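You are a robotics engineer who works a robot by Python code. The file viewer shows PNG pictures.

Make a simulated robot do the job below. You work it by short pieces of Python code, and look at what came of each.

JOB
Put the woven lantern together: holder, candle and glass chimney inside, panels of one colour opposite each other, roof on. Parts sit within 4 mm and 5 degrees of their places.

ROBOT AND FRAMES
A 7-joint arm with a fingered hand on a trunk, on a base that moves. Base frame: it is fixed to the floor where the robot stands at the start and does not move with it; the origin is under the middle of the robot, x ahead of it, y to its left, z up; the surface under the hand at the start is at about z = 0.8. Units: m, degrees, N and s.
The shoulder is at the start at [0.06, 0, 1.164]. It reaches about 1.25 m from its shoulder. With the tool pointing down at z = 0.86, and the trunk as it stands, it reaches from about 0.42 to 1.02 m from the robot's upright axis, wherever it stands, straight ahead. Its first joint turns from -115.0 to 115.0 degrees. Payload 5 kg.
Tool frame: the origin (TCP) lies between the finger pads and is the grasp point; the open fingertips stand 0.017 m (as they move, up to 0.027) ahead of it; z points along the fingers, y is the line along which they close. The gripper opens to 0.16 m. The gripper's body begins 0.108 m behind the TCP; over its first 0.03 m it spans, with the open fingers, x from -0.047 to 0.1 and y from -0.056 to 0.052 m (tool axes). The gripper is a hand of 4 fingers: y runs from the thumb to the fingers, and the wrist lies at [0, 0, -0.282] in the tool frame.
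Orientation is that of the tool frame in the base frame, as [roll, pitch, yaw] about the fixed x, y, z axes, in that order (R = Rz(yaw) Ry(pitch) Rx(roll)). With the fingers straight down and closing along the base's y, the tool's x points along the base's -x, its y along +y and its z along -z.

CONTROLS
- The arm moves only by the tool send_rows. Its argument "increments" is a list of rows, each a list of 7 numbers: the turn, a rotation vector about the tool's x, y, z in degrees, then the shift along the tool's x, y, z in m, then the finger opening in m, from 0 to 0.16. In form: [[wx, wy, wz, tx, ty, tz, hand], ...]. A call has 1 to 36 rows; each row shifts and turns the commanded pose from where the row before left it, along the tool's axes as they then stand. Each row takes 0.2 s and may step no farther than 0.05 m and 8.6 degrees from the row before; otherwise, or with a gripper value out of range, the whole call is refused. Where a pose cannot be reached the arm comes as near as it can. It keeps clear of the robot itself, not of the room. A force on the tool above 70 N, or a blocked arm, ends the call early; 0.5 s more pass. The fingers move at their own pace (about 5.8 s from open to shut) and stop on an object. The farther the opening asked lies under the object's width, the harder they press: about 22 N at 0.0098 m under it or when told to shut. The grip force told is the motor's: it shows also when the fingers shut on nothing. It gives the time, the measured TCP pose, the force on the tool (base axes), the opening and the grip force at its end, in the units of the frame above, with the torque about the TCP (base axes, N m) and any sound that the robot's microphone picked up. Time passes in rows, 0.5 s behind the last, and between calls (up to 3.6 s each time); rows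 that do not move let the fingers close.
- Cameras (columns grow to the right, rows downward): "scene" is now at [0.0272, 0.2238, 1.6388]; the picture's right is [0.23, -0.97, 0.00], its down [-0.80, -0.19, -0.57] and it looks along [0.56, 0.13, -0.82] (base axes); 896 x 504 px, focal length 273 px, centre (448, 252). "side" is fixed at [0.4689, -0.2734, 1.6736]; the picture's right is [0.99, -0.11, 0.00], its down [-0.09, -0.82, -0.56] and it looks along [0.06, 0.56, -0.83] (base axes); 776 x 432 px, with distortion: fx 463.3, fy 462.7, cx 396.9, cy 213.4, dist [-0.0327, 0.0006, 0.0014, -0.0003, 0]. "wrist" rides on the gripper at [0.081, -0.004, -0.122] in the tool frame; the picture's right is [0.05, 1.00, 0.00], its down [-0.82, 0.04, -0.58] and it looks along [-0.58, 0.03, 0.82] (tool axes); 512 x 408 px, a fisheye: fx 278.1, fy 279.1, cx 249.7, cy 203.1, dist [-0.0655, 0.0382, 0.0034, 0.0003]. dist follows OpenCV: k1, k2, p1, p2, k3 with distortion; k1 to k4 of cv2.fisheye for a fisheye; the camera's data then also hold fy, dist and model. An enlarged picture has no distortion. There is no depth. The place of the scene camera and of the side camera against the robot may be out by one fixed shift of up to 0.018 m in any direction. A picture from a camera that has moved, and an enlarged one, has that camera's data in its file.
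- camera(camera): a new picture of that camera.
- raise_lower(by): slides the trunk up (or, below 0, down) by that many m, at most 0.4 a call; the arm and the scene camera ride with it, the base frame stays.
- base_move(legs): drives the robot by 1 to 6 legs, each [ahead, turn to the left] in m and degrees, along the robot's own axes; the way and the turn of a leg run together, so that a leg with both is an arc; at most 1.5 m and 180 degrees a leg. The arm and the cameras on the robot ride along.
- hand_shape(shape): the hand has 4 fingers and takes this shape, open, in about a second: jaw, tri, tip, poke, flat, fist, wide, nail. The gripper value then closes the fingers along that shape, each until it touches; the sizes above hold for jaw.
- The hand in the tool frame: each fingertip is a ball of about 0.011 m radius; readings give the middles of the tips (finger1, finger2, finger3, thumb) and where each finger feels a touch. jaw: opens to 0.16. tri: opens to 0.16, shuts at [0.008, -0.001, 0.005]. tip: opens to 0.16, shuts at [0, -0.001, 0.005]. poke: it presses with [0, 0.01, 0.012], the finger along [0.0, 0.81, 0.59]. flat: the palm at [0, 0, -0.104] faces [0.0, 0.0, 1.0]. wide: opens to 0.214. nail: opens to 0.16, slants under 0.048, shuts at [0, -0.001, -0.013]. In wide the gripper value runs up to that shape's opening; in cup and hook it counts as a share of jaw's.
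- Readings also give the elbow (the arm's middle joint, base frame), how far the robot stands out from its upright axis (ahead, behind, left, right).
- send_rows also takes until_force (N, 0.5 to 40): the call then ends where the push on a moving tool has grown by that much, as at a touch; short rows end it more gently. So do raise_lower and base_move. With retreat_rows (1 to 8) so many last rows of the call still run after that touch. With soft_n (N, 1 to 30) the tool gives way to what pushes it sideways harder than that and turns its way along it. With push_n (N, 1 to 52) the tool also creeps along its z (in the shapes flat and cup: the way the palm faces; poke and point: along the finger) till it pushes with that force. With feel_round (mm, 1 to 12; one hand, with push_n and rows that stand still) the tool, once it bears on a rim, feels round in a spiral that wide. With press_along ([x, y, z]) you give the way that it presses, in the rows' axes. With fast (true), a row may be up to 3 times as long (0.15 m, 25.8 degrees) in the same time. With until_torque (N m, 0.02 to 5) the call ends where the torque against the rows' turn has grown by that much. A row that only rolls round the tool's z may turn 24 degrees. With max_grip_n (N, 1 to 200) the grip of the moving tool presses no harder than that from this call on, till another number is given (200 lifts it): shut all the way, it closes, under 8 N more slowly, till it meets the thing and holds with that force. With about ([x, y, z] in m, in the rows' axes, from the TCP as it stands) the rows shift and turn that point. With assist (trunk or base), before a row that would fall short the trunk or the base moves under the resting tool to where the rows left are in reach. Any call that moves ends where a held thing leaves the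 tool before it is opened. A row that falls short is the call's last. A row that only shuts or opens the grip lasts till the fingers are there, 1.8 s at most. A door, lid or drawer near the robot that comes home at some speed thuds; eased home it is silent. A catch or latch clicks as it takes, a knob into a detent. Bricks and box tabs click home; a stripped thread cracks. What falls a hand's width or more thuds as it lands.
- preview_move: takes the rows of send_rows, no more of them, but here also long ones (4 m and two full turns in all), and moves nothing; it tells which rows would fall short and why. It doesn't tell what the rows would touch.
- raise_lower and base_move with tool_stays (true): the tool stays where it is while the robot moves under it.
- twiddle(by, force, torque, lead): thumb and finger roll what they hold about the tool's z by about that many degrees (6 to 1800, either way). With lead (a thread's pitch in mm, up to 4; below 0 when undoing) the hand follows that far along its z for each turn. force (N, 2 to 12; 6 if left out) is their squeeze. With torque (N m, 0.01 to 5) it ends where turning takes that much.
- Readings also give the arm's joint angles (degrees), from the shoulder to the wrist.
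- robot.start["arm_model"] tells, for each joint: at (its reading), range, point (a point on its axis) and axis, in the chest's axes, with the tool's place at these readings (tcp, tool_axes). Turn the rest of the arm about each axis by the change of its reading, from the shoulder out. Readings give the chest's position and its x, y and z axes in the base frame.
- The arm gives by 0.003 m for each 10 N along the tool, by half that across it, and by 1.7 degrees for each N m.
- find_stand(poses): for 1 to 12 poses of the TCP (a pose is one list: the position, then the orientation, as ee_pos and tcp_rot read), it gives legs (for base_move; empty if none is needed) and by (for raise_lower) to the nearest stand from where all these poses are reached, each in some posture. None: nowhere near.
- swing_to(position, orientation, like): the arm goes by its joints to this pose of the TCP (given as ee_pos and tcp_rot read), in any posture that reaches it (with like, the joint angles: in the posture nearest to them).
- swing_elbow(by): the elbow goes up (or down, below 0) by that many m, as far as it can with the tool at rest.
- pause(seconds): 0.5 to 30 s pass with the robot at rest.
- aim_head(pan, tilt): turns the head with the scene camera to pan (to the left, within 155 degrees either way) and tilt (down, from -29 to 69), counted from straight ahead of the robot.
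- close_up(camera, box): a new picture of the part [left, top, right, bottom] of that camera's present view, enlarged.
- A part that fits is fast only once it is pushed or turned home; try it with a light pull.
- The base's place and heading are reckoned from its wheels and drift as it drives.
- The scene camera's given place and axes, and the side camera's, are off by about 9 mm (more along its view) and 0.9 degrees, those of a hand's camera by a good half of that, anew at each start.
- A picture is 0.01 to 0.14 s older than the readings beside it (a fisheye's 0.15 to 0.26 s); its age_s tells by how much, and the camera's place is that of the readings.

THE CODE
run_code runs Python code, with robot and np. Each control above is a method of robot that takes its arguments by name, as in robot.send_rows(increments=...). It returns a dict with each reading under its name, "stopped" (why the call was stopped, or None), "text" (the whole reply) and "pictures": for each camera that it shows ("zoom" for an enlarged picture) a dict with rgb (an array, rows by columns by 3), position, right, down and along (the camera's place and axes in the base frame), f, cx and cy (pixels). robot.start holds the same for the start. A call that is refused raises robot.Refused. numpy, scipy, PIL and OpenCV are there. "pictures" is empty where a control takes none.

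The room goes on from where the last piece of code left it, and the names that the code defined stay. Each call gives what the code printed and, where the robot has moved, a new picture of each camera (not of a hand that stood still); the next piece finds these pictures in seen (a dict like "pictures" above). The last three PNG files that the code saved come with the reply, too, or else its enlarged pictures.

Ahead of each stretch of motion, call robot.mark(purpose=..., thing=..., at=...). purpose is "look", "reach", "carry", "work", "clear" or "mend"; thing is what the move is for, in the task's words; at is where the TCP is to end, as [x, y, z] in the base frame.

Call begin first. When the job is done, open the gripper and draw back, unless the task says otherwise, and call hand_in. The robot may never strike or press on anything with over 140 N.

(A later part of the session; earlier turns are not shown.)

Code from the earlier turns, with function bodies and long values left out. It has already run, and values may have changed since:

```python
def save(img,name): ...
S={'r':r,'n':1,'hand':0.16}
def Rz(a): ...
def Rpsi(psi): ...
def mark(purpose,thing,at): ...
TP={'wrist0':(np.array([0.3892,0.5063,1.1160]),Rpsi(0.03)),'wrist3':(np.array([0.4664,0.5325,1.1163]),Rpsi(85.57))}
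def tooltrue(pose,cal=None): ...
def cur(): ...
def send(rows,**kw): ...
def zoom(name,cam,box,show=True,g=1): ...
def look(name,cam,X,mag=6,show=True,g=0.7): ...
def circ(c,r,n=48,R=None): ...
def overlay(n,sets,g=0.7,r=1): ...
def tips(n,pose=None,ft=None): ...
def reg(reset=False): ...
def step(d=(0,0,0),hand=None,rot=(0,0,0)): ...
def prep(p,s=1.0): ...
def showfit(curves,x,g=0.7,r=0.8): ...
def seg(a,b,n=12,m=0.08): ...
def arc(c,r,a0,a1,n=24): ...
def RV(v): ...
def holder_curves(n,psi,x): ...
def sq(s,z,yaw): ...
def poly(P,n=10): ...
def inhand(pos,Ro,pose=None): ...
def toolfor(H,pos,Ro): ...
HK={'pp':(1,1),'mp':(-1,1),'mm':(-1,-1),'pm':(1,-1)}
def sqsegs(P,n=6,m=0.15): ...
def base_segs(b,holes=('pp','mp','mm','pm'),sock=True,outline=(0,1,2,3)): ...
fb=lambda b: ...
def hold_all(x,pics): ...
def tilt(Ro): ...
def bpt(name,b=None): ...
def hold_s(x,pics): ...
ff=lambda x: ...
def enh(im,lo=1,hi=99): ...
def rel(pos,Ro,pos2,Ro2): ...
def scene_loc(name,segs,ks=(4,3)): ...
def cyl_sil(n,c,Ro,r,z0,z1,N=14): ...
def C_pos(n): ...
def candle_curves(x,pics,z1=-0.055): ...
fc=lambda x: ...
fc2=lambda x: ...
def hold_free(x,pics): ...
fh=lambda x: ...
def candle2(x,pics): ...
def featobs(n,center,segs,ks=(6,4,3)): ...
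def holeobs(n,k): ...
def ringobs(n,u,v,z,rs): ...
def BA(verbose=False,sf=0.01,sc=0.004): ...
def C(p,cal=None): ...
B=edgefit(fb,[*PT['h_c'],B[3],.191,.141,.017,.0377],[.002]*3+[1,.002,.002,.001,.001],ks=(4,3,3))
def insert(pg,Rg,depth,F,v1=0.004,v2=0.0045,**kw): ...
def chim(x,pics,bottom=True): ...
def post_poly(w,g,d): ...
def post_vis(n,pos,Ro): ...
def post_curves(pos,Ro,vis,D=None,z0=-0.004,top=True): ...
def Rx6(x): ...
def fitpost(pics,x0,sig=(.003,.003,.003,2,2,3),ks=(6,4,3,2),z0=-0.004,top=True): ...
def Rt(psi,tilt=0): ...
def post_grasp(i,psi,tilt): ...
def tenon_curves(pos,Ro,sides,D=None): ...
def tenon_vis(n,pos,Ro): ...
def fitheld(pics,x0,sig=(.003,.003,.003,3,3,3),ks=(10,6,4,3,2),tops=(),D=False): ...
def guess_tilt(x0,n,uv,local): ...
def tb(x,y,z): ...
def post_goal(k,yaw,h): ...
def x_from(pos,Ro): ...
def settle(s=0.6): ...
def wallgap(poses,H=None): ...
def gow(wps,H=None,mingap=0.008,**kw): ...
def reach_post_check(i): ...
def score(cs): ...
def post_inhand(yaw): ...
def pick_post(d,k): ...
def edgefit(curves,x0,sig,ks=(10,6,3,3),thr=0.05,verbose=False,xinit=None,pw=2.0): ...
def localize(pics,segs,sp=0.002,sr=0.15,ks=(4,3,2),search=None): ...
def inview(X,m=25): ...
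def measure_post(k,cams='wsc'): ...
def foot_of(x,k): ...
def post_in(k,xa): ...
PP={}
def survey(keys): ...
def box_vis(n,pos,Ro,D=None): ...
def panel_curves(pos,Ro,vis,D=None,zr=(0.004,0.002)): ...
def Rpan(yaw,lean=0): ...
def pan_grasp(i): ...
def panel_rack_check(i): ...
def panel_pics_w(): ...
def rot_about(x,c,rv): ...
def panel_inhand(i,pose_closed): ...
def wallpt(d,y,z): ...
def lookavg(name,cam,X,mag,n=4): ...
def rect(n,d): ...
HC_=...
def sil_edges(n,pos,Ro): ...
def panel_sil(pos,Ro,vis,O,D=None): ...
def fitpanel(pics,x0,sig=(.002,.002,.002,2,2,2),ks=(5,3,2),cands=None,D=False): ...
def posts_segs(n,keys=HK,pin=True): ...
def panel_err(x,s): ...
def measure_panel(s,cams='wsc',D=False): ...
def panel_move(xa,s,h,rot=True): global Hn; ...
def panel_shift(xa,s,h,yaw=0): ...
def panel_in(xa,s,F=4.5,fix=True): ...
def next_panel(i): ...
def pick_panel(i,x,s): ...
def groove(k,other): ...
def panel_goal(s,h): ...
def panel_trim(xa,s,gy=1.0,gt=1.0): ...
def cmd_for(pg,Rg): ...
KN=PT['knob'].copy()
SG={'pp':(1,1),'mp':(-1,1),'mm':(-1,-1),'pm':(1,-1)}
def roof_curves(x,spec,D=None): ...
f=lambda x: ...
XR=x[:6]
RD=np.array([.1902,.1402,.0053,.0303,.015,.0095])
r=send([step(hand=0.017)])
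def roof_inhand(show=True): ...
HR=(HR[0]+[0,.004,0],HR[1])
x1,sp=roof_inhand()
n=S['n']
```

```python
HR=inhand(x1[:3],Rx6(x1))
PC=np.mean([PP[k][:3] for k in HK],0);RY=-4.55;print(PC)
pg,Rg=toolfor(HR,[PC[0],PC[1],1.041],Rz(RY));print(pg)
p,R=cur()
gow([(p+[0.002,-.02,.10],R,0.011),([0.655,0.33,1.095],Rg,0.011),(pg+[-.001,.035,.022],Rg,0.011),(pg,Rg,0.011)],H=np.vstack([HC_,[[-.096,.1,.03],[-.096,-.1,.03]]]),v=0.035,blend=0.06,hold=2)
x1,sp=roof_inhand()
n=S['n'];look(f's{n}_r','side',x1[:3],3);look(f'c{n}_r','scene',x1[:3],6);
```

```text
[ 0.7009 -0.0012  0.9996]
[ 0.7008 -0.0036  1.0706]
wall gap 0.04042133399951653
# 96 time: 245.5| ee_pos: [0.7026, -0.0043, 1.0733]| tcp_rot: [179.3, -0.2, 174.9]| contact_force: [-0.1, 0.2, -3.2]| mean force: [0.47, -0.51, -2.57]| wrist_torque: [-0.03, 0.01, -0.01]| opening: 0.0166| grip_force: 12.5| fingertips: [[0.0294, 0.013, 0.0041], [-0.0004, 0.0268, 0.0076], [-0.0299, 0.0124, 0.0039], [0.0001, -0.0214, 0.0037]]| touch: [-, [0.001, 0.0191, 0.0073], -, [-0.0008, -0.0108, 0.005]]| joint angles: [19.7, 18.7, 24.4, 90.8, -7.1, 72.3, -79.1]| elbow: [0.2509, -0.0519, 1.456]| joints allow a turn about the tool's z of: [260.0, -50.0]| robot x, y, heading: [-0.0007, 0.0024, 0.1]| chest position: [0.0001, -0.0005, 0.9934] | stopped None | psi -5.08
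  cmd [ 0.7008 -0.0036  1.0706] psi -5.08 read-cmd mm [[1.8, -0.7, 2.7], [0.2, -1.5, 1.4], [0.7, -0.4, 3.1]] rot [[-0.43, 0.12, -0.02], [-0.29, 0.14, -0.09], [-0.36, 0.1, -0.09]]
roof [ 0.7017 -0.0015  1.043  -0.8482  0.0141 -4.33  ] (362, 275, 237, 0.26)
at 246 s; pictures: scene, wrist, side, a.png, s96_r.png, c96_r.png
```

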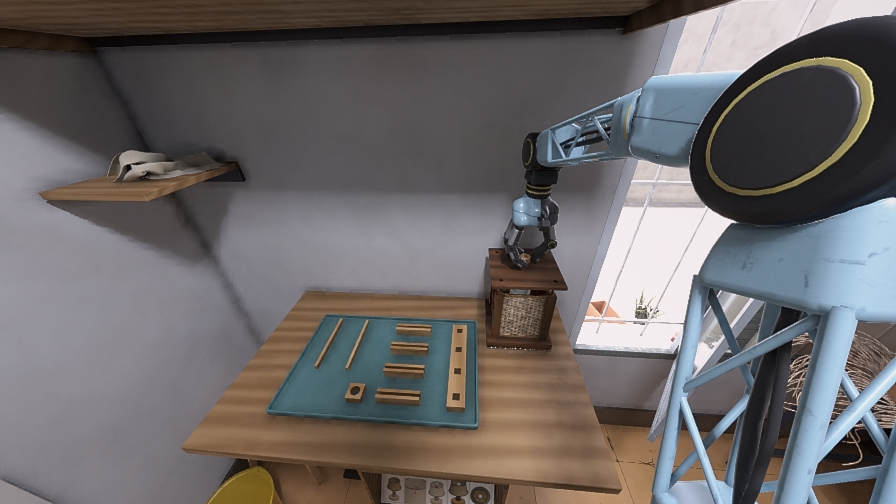

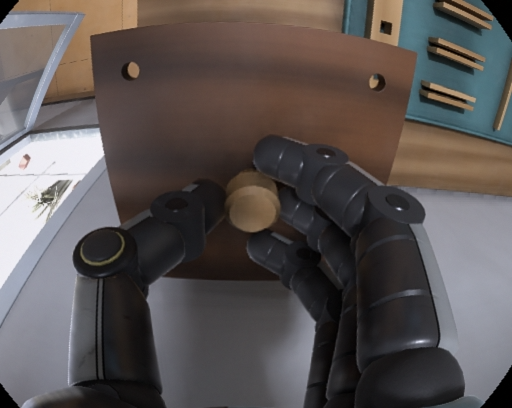

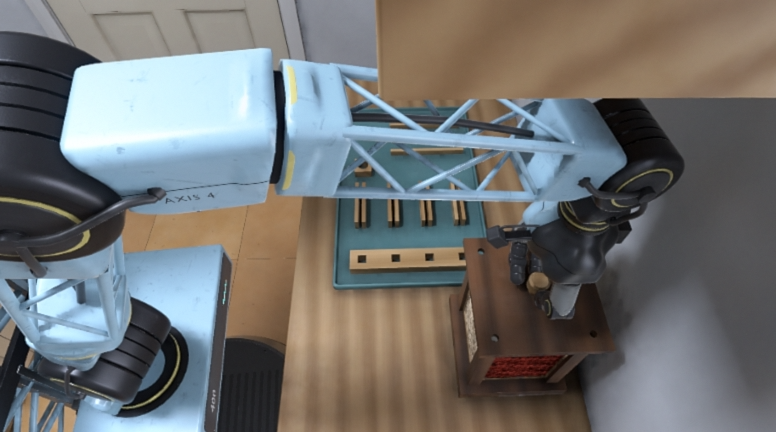

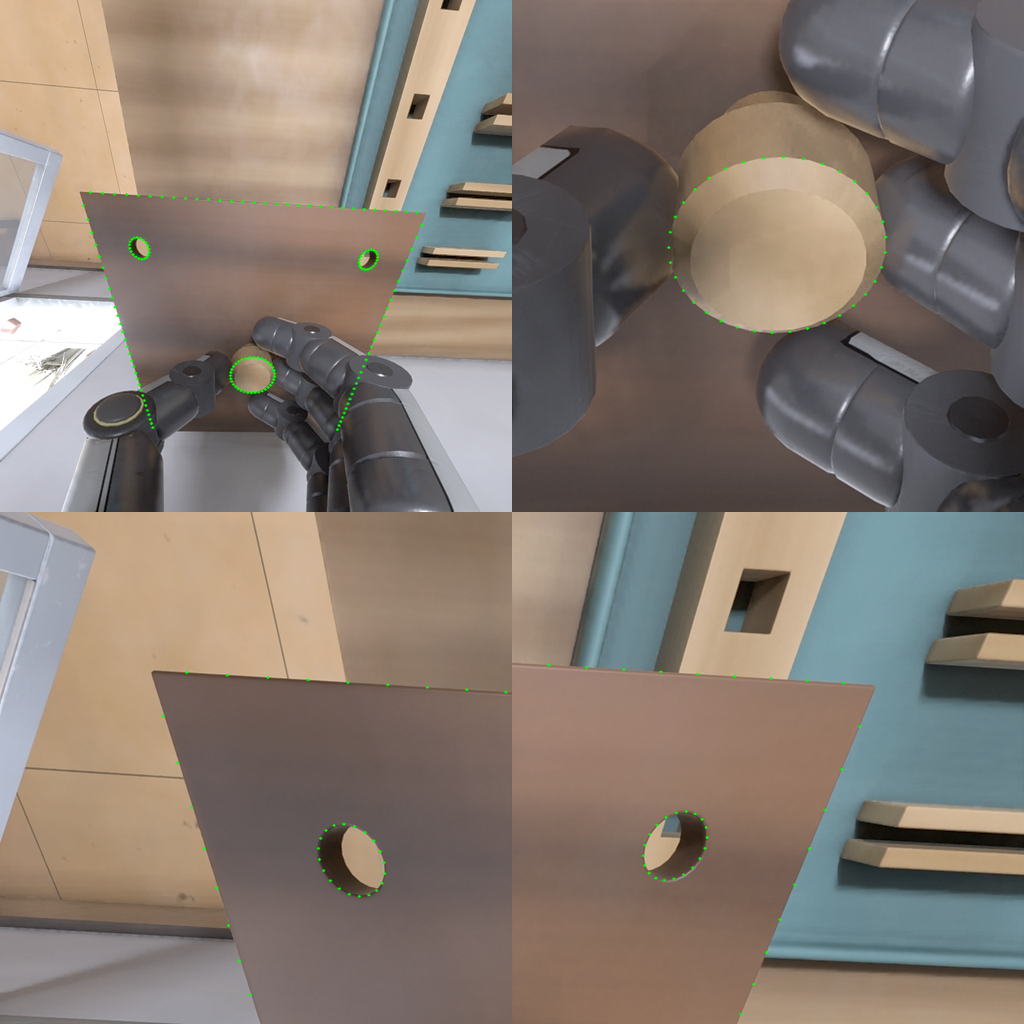

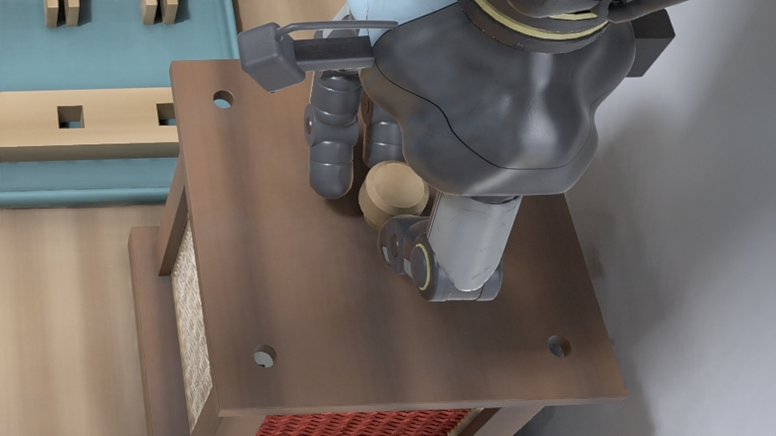

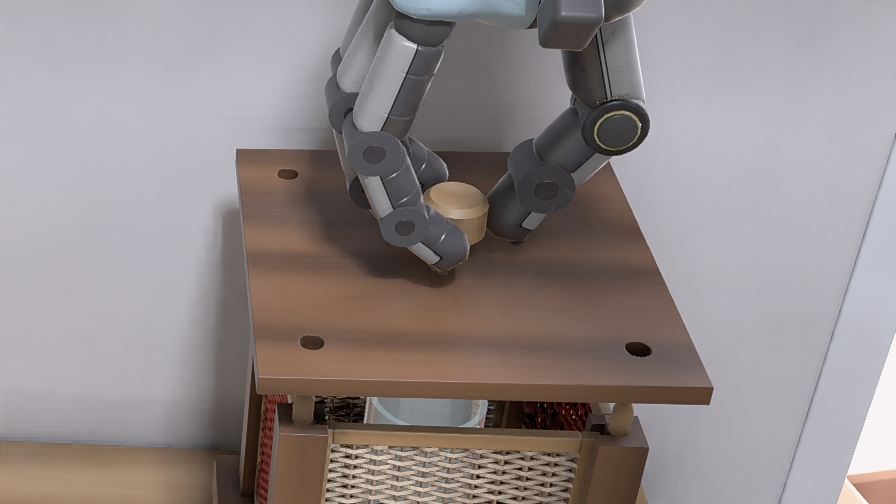

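```python
def roof_ext(x0,show=True,extra=''):
    n=S['n']
    look(f'c{n}_b','scene',B[:3]+[-.07,0,.105],6,show=False)
    scene_loc(f'c{n}_b',posts_segs(f'c{n}_b',['mm','mp'])+base_segs(B,holes=[],sock=False))
    look(f'c{n}_r','scene',x0[:3]-[0,0,.02],6,show=False)
    for k in('mm','pm','mp'): look(f's{n}_{k}','side',x0[:3]+Rx6(x0)@[SG[k][0]*.05,SG[k][1]*.07,0],6,show=False)
    sp={f's{n}_mm':'near right mm',f's{n}_pm':'far right pm',f's{n}_mp':'near left mp',f'c{n}_r':'near left right far mm mp pp'+extra}
    f=lambda y:roof_curves(y,sp)
    x=edgefit(f,x0,[.003]*3+[2]*3,ks=(10,6,3,2));print('roof ext',x.round(4),S['fit'])
    for k in HK:
        h=x[:3]+Rx6(x)@[SG[k][0]*RD[1]/2,SG[k][1]*RD[1]/2,-RD[5]];print(k,((h-PP[k][:3])*1000).round(1))
    if show:
        ims=showfit(f,x);o=overlay(f'c{n}_r',[np.vstack(posts_segs(f'c{n}_r',['mm','mp'])),np.vstack([X for m,X in f(x) if m==f'c{n}_r'])],r=.6)
        save(np.vstack([np.hstack(ims[:2]),np.hstack([ims[2],o[50:486,80:856]])]),'b.png')
    return x
x2=roof_ext(x1)
```

```text
loc scene96 [1.1496 0.3291 0.7544] [-0.0424  0.0986 -0.0227] (446, 437, 310, 0.49)
roof ext [ 0.702  -0.0016  1.0437 -0.7934  0.1891 -4.3639] (420, 340, 252, 0.45)
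pp [ 1.  -0.5 33.5]
mp [ 0.5 -0.9 34. ]
mm [ 1.2 -0.6 35.5]
pm [ 1.3 -0.1 35.2]
at 246 s; pictures: b.png
```

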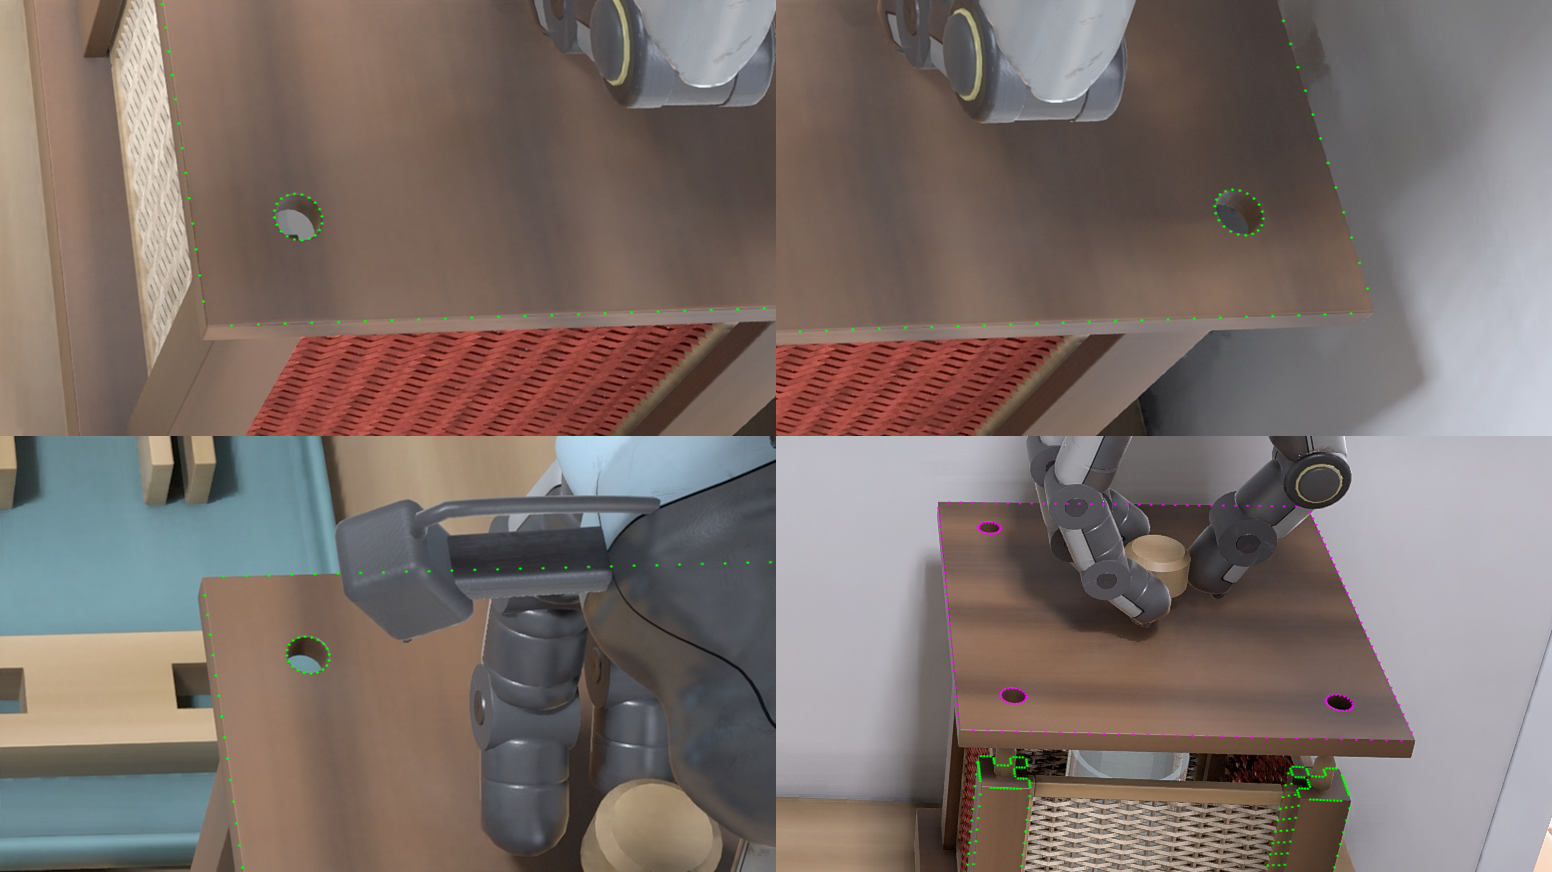

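```python
t,R=tooltrue(S['wp']);z0=TP[S['wp']][0][2]
rv=np.array([0.75,-0.1,-0.19]);dR=RV(rv)
d=np.r_[PC[:2]-x2[:2],0]+dR@(t-x2[:3])-(t-x2[:3]);print(d)
HR=inhand(x1[:3],Rx6(x1))
rows=[step(d/2+[0,0,-.004],rot=rv/2)]*2+[step([0,0,-.004])]*2+[step([0,0,-.003])]*8
r=send(rows,until_force=6);print('sank',z0-TP[S['wp']][0][2])
settle()
x1,sp=roof_inhand();x2=roof_ext(x1)
```

```text
[-0.0011  0.     -0.    ]
# 97 time: 248.5| ee_pos: [0.699, -0.0019, 1.0386]| tcp_rot: [178.5, -0.3, 175.0]| contact_force: [0.0, -0.3, -0.6]| wrist_torque: [0.0, -0.01, -0.02]| opening: 0.0167| grip_force: 12.3| fingertips: [[0.0294, 0.013, 0.0041], [-0.0002, 0.0262, 0.0071], [-0.0299, 0.0124, 0.0039], [0.0005, -0.0205, 0.0052]]| touch: [-, [0.0008, 0.0187, 0.0072], -, [-0.0002, -0.0114, 0.0049]]| joint angles: [19.8, 19.5, 24.2, 94.0, -6.8, 68.2, -79.2]| elbow: [0.2578, -0.0551, 1.4518]| joints allow a turn about the tool's z of: [260.0, -50.0]| robot x, y, heading: [-0.0007, 0.0024, 0.1]| chest position: [0.0001, -0.0006, 0.9933]| stopped in row 12: the force on the tool changed by as much as was asked; the commanded pose now lies on the row's line, as far along as the tool got | stopped stopped in row 12: the force on the tool changed by as much as was asked; the commanded pose now lies on the row's line, as far along as the tool got | psi -5.27
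  cmd [ 0.6993 -0.0027  1.0386] psi -5.09 read-cmd mm [[-0.3, 0.8, 0.0], [0.3, -0.5, -0.0], [-0.3, 0.2, 0.0]] rot [[-0.01, 0.07, 0.08], [0.04, -0.05, -0.03], [-0.04, -0.01, -0.04]]
sank 0.03422392412043296
# 98 time: 249.1| ee_pos: [0.699, -0.0019, 1.0386]| tcp_rot: [178.5, -0.3, 175.0]| contact_force: [1.2, -0.1, -2.3]| mean force: [0.09, -0.58, -1.41]| wrist_torque: [0.0, 0.01, -0.02]| opening: 0.0167| grip_force: 12.8| fingertips: [[0.0294, 0.013, 0.0041], [-0.0002, 0.0262, 0.0071], [-0.0299, 0.0124, 0.0039], [0.0005, -0.0205, 0.0052]]| touch: [-, [0.0007, 0.0185, 0.0066], -, [0.0001, -0.0102, 0.005]]| joint angles: [19.8, 19.5, 24.2, 94.0, -6.8, 68.2, -79.2]| elbow: [0.2578, -0.0551, 1.4518]| robot x, y, heading: [-0.0007, 0.0024, 0.1]| chest position: [0.0001, -0.0006, 0.9934] | stopped None | psi -5.09
  cmd [ 0.6993 -0.0027  1.0386] psi -5.09 read-cmd mm [[-0.3, 0.8, 0.0], [0.3, -0.5, 0.1], [-0.3, 0.2, 0.1]] rot [[-0.01, 0.07, 0.08], [0.04, -0.05, -0.03], [-0.05, -0.0, -0.04]]
roof [ 0.6994  0.0005  1.0092 -0.0924 -0.0513 -4.4688] (362, 274, 214, 0.33)
  loc scene98 [1.1142 0.2346 0.8287] [-0.0447  0.0948 -0.0149] (446, 399, 246, 0.53)
roof ext [ 0.7002  0.0001  1.0099 -0.067   0.0145 -4.4949] (420, 341, 261, 0.38)
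pp [-0.6  1.1  0.7]
mp [-1.1  1.   1. ]
mm [-0.7  1.3  0.7]
pm [-0.6  1.5  0.7]
at 249 s; pictures: scene, wrist, side, a.png, b.png
```

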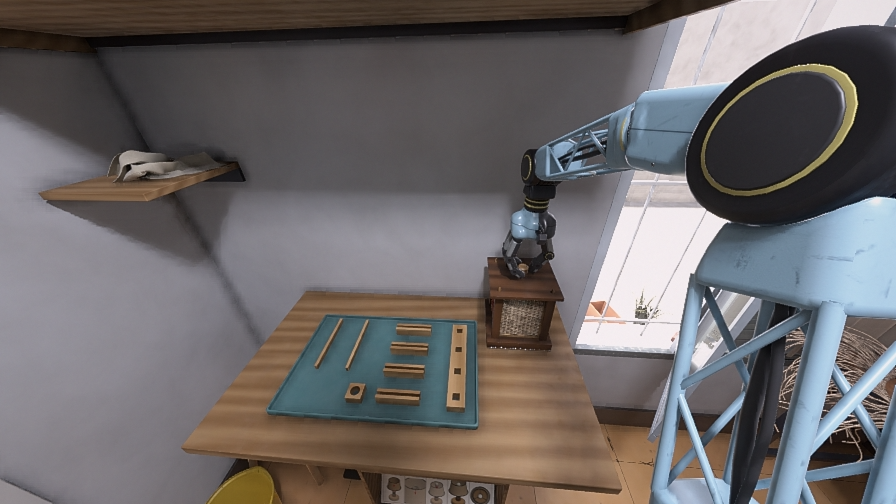

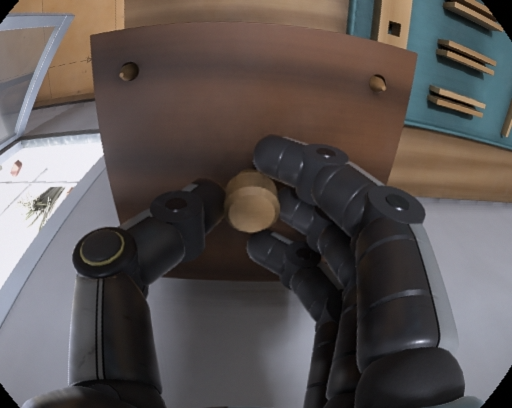

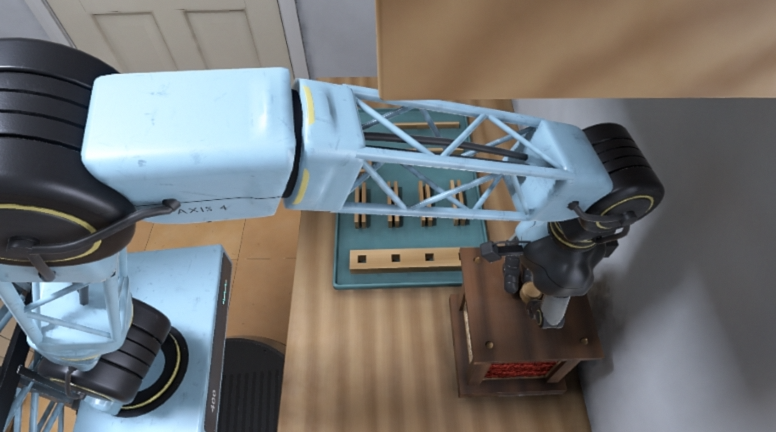

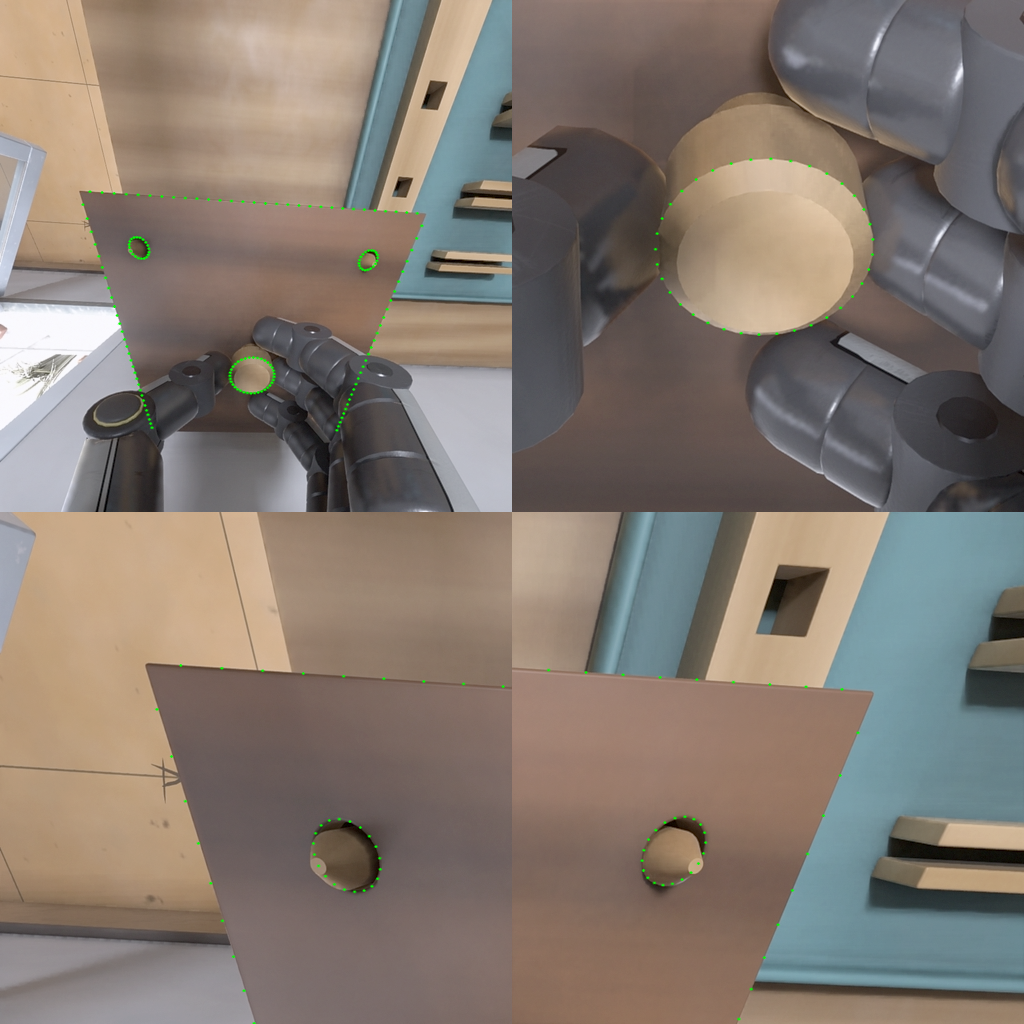

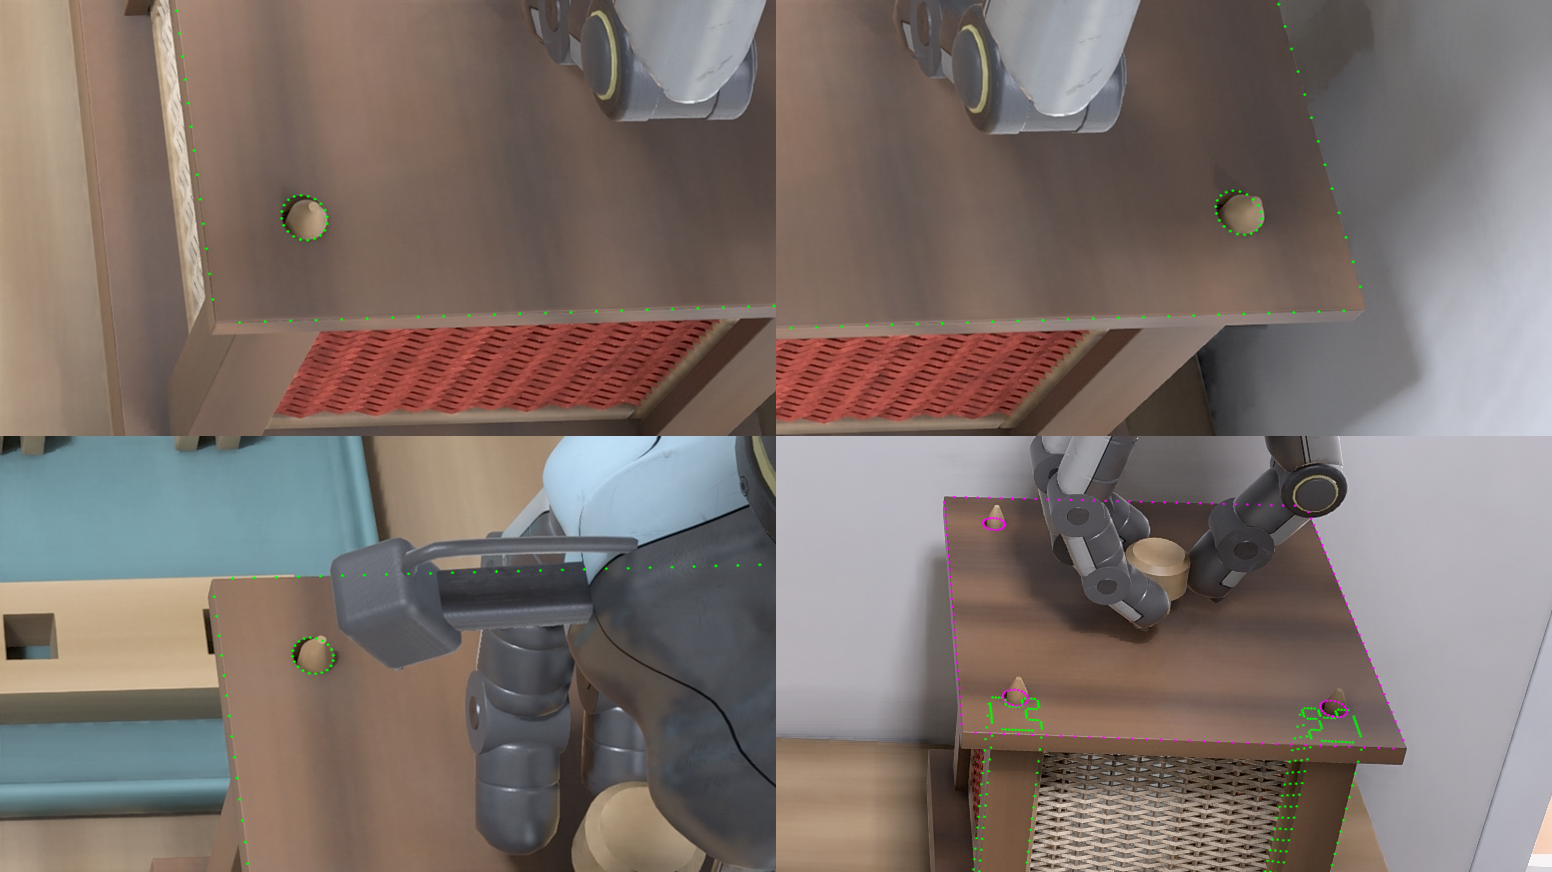

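```python
p,R=cur();pe=np.array([0.60,0.10,1.16])
mark('clear','roof',pe)
send([step(hand=0.05)])
gow([(p+[0,0,.06],R,0.05),(pe,Rpsi(-4.5),0.06)],H=HC_,v=0.04,blend=0.025,hold=2)
n=S['n'];look(f's{n}_L','side',B[:3]+[0,0,.12],2.5);look(f'c{n}_L','scene',B[:3]+[0,0,.09],4.5);look(f'w{n}_L','wrist',B[:3]+[0,0,.12],2);
```

```text
# 99 time: 250.8| ee_pos: [0.6991, -0.0018, 1.0385]| tcp_rot: [178.4, -0.4, 174.7]| contact_force: [0.1, -0.7, -0.1]| mean force: [0.23, -0.12, -0.07]| wrist_torque: [-0.01, 0.02, 0.01]| opening: 0.0511| grip_force: 0.2| fingertips: [[0.0299, 0.0358, 0.0061], [0.0006, 0.0375, 0.0059], [-0.0304, 0.0349, 0.0058], [0.0002, -0.0378, 0.0036]]| joint angles: [19.8, 19.6, 24.2, 94.0, -6.8, 68.2, -79.2]| elbow: [0.2578, -0.0551, 1.4518]| joints allow a turn about the tool's z of: [260.0, -50.0]| robot x, y, heading: [-0.0007, 0.0024, 0.1]| chest position: [-0.0, -0.0005, 0.9934] | stopped None | psi -5.09
  cmd [ 0.6993 -0.0027  1.0386] psi -5.09 read-cmd mm [[-0.2, 0.9, -0.1], [0.3, -0.4, -1.0], [-0.2, 0.3, -0.1]] rot [[0.1, 0.16, -0.22], [0.07, 0.05, -0.03], [-0.01, -0.0, -0.03]]
wall gap 0.06853809947296408
# 100 time: 252.9| ee_pos: [0.5991, 0.0995, 1.1604]| tcp_rot: [179.7, 0.3, 175.3]| contact_force: [0.1, -0.1, 0.0]| mean force: [-0.46, 0.57, -0.22]| wrist_torque: [0.01, 0.0, 0.02]| opening: 0.0597| grip_force: 0.1| fingertips: [[0.0305, 0.0403, 0.006], [0.0002, 0.04, 0.0063], [-0.0299, 0.0396, 0.0063], [-0.0002, -0.0424, 0.0039]]| joint angles: [15.2, 5.6, 27.8, 96.1, -2.5, 78.6, -72.3]| elbow: [0.1474, -0.005, 1.4866]| joints allow a turn about the tool's z of: [240.0, -100.0]| robot x, y, heading: [-0.0007, 0.0024, 0.1]| chest position: [-0.0001, -0.0005, 0.9934] | stopped None | psi -4.50
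  cmd [0.6  0.1  1.16] psi -4.50 read-cmd mm [[-0.9, -0.5, 0.4], [-0.4, -1.4, -1.1], [-2.2, -1.0, -0.5]] rot [[0.27, -0.32, -0.2], [0.25, -0.31, -0.24], [0.11, -0.33, -0.14]]
at 253 s; pictures: scene, wrist, side, s100_L.png, c100_L.png, w100_L.png
```

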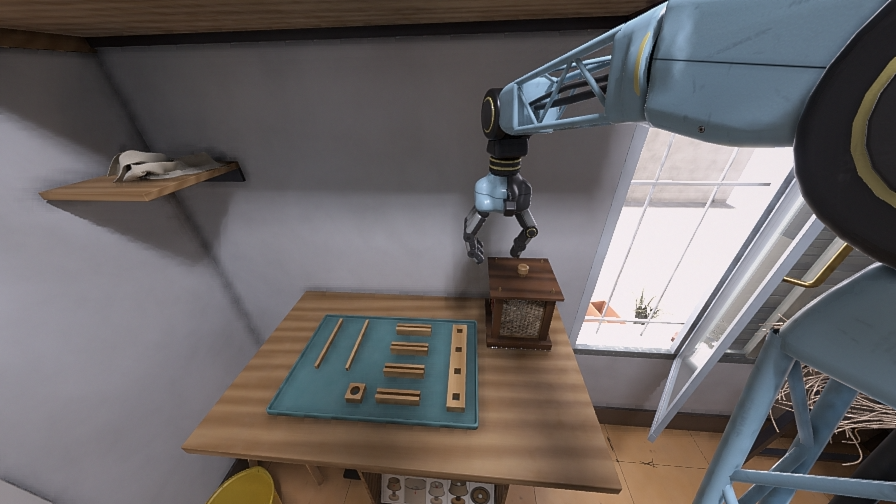

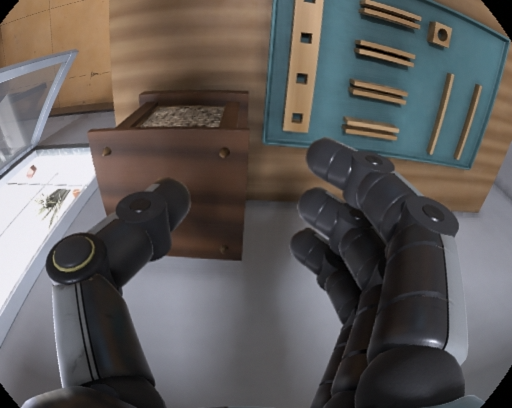

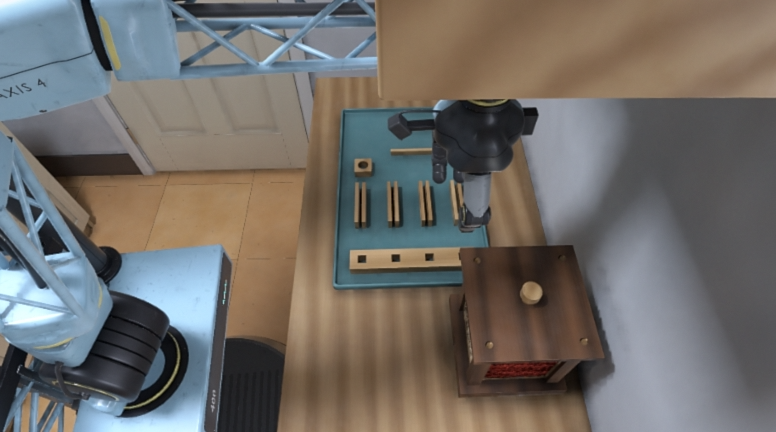

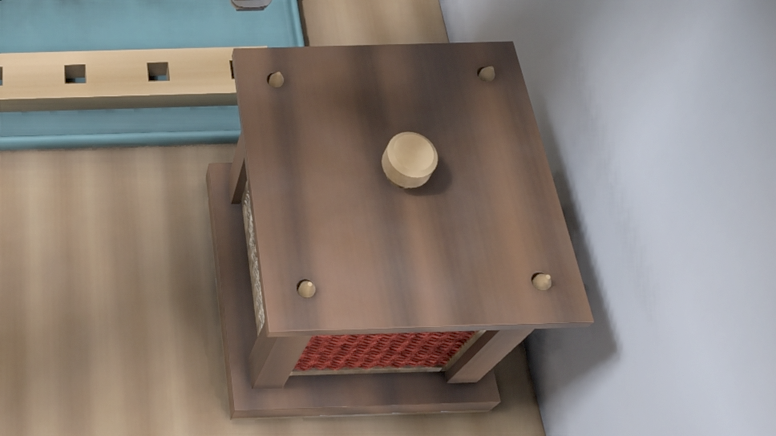

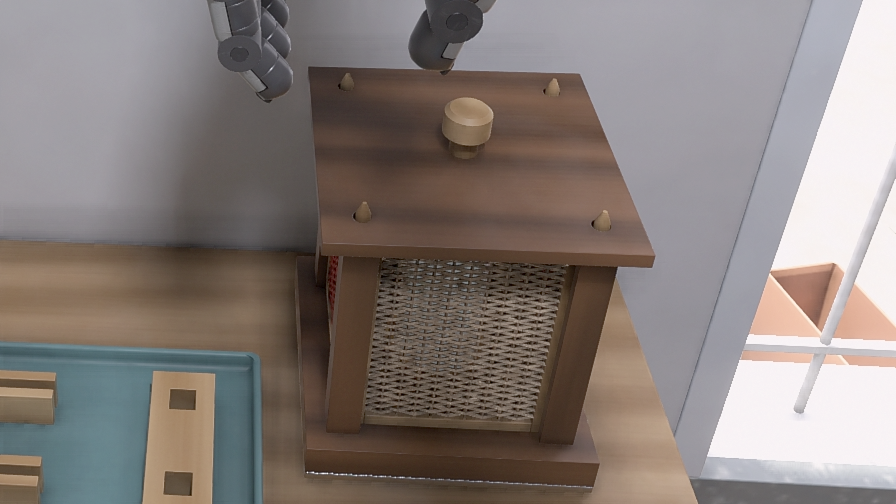

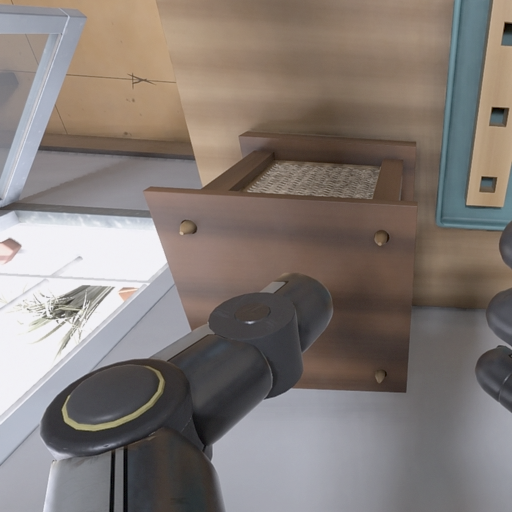

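```python
x3=roof_ext(x2,extra=' pm knob')
print('roof centre vs base centre mm',((x3[:2]-B[:2])*1000).round(1),'yaw',x3[5]-B[3],'tilt',x3[3:5])
```

```text
loc scene100 [1.11   0.2603 0.854 ] [-0.0463  0.0991 -0.0018] (446, 399, 258, 0.49)
roof ext [ 0.7003 -0.0002  1.0099 -0.0883 -0.0185 -4.5016] (476, 406, 345, 0.26)
pp [-0.5  0.8  0.7]
mp [-0.9  0.8  0.9]
mm [-0.6  1.1  0.7]
pm [-0.5  1.3  0.7]
roof centre vs base centre mm [-0.9  1.5] yaw -0.041557067824137484 tilt [-0.0883 -0.0185]
at 253 s; pictures: b.png
```

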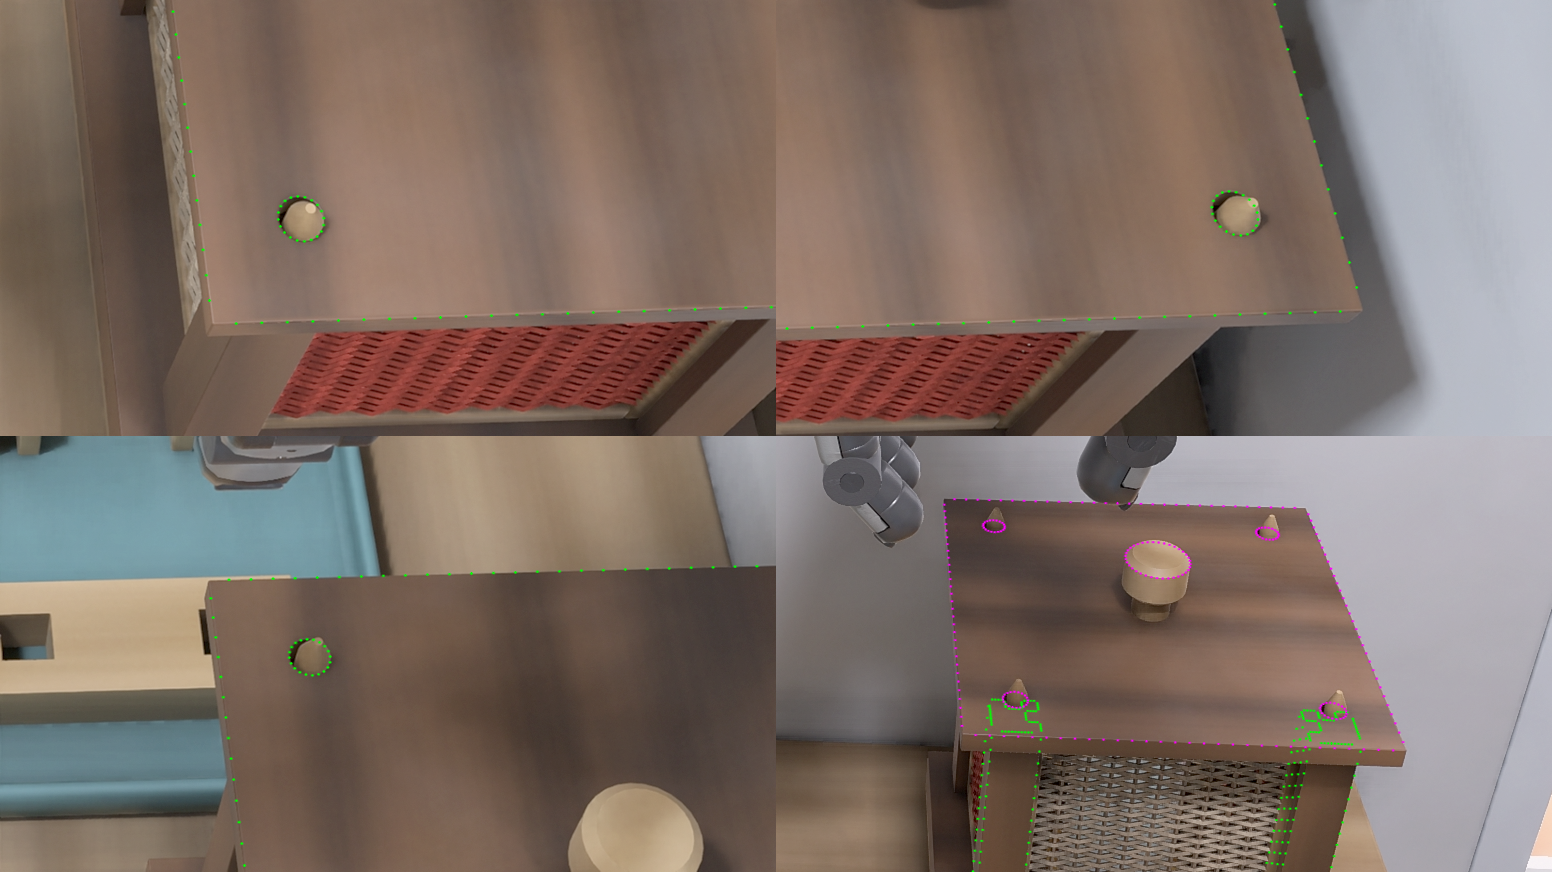

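Request:
hand_in()

```text
Handed in.
```

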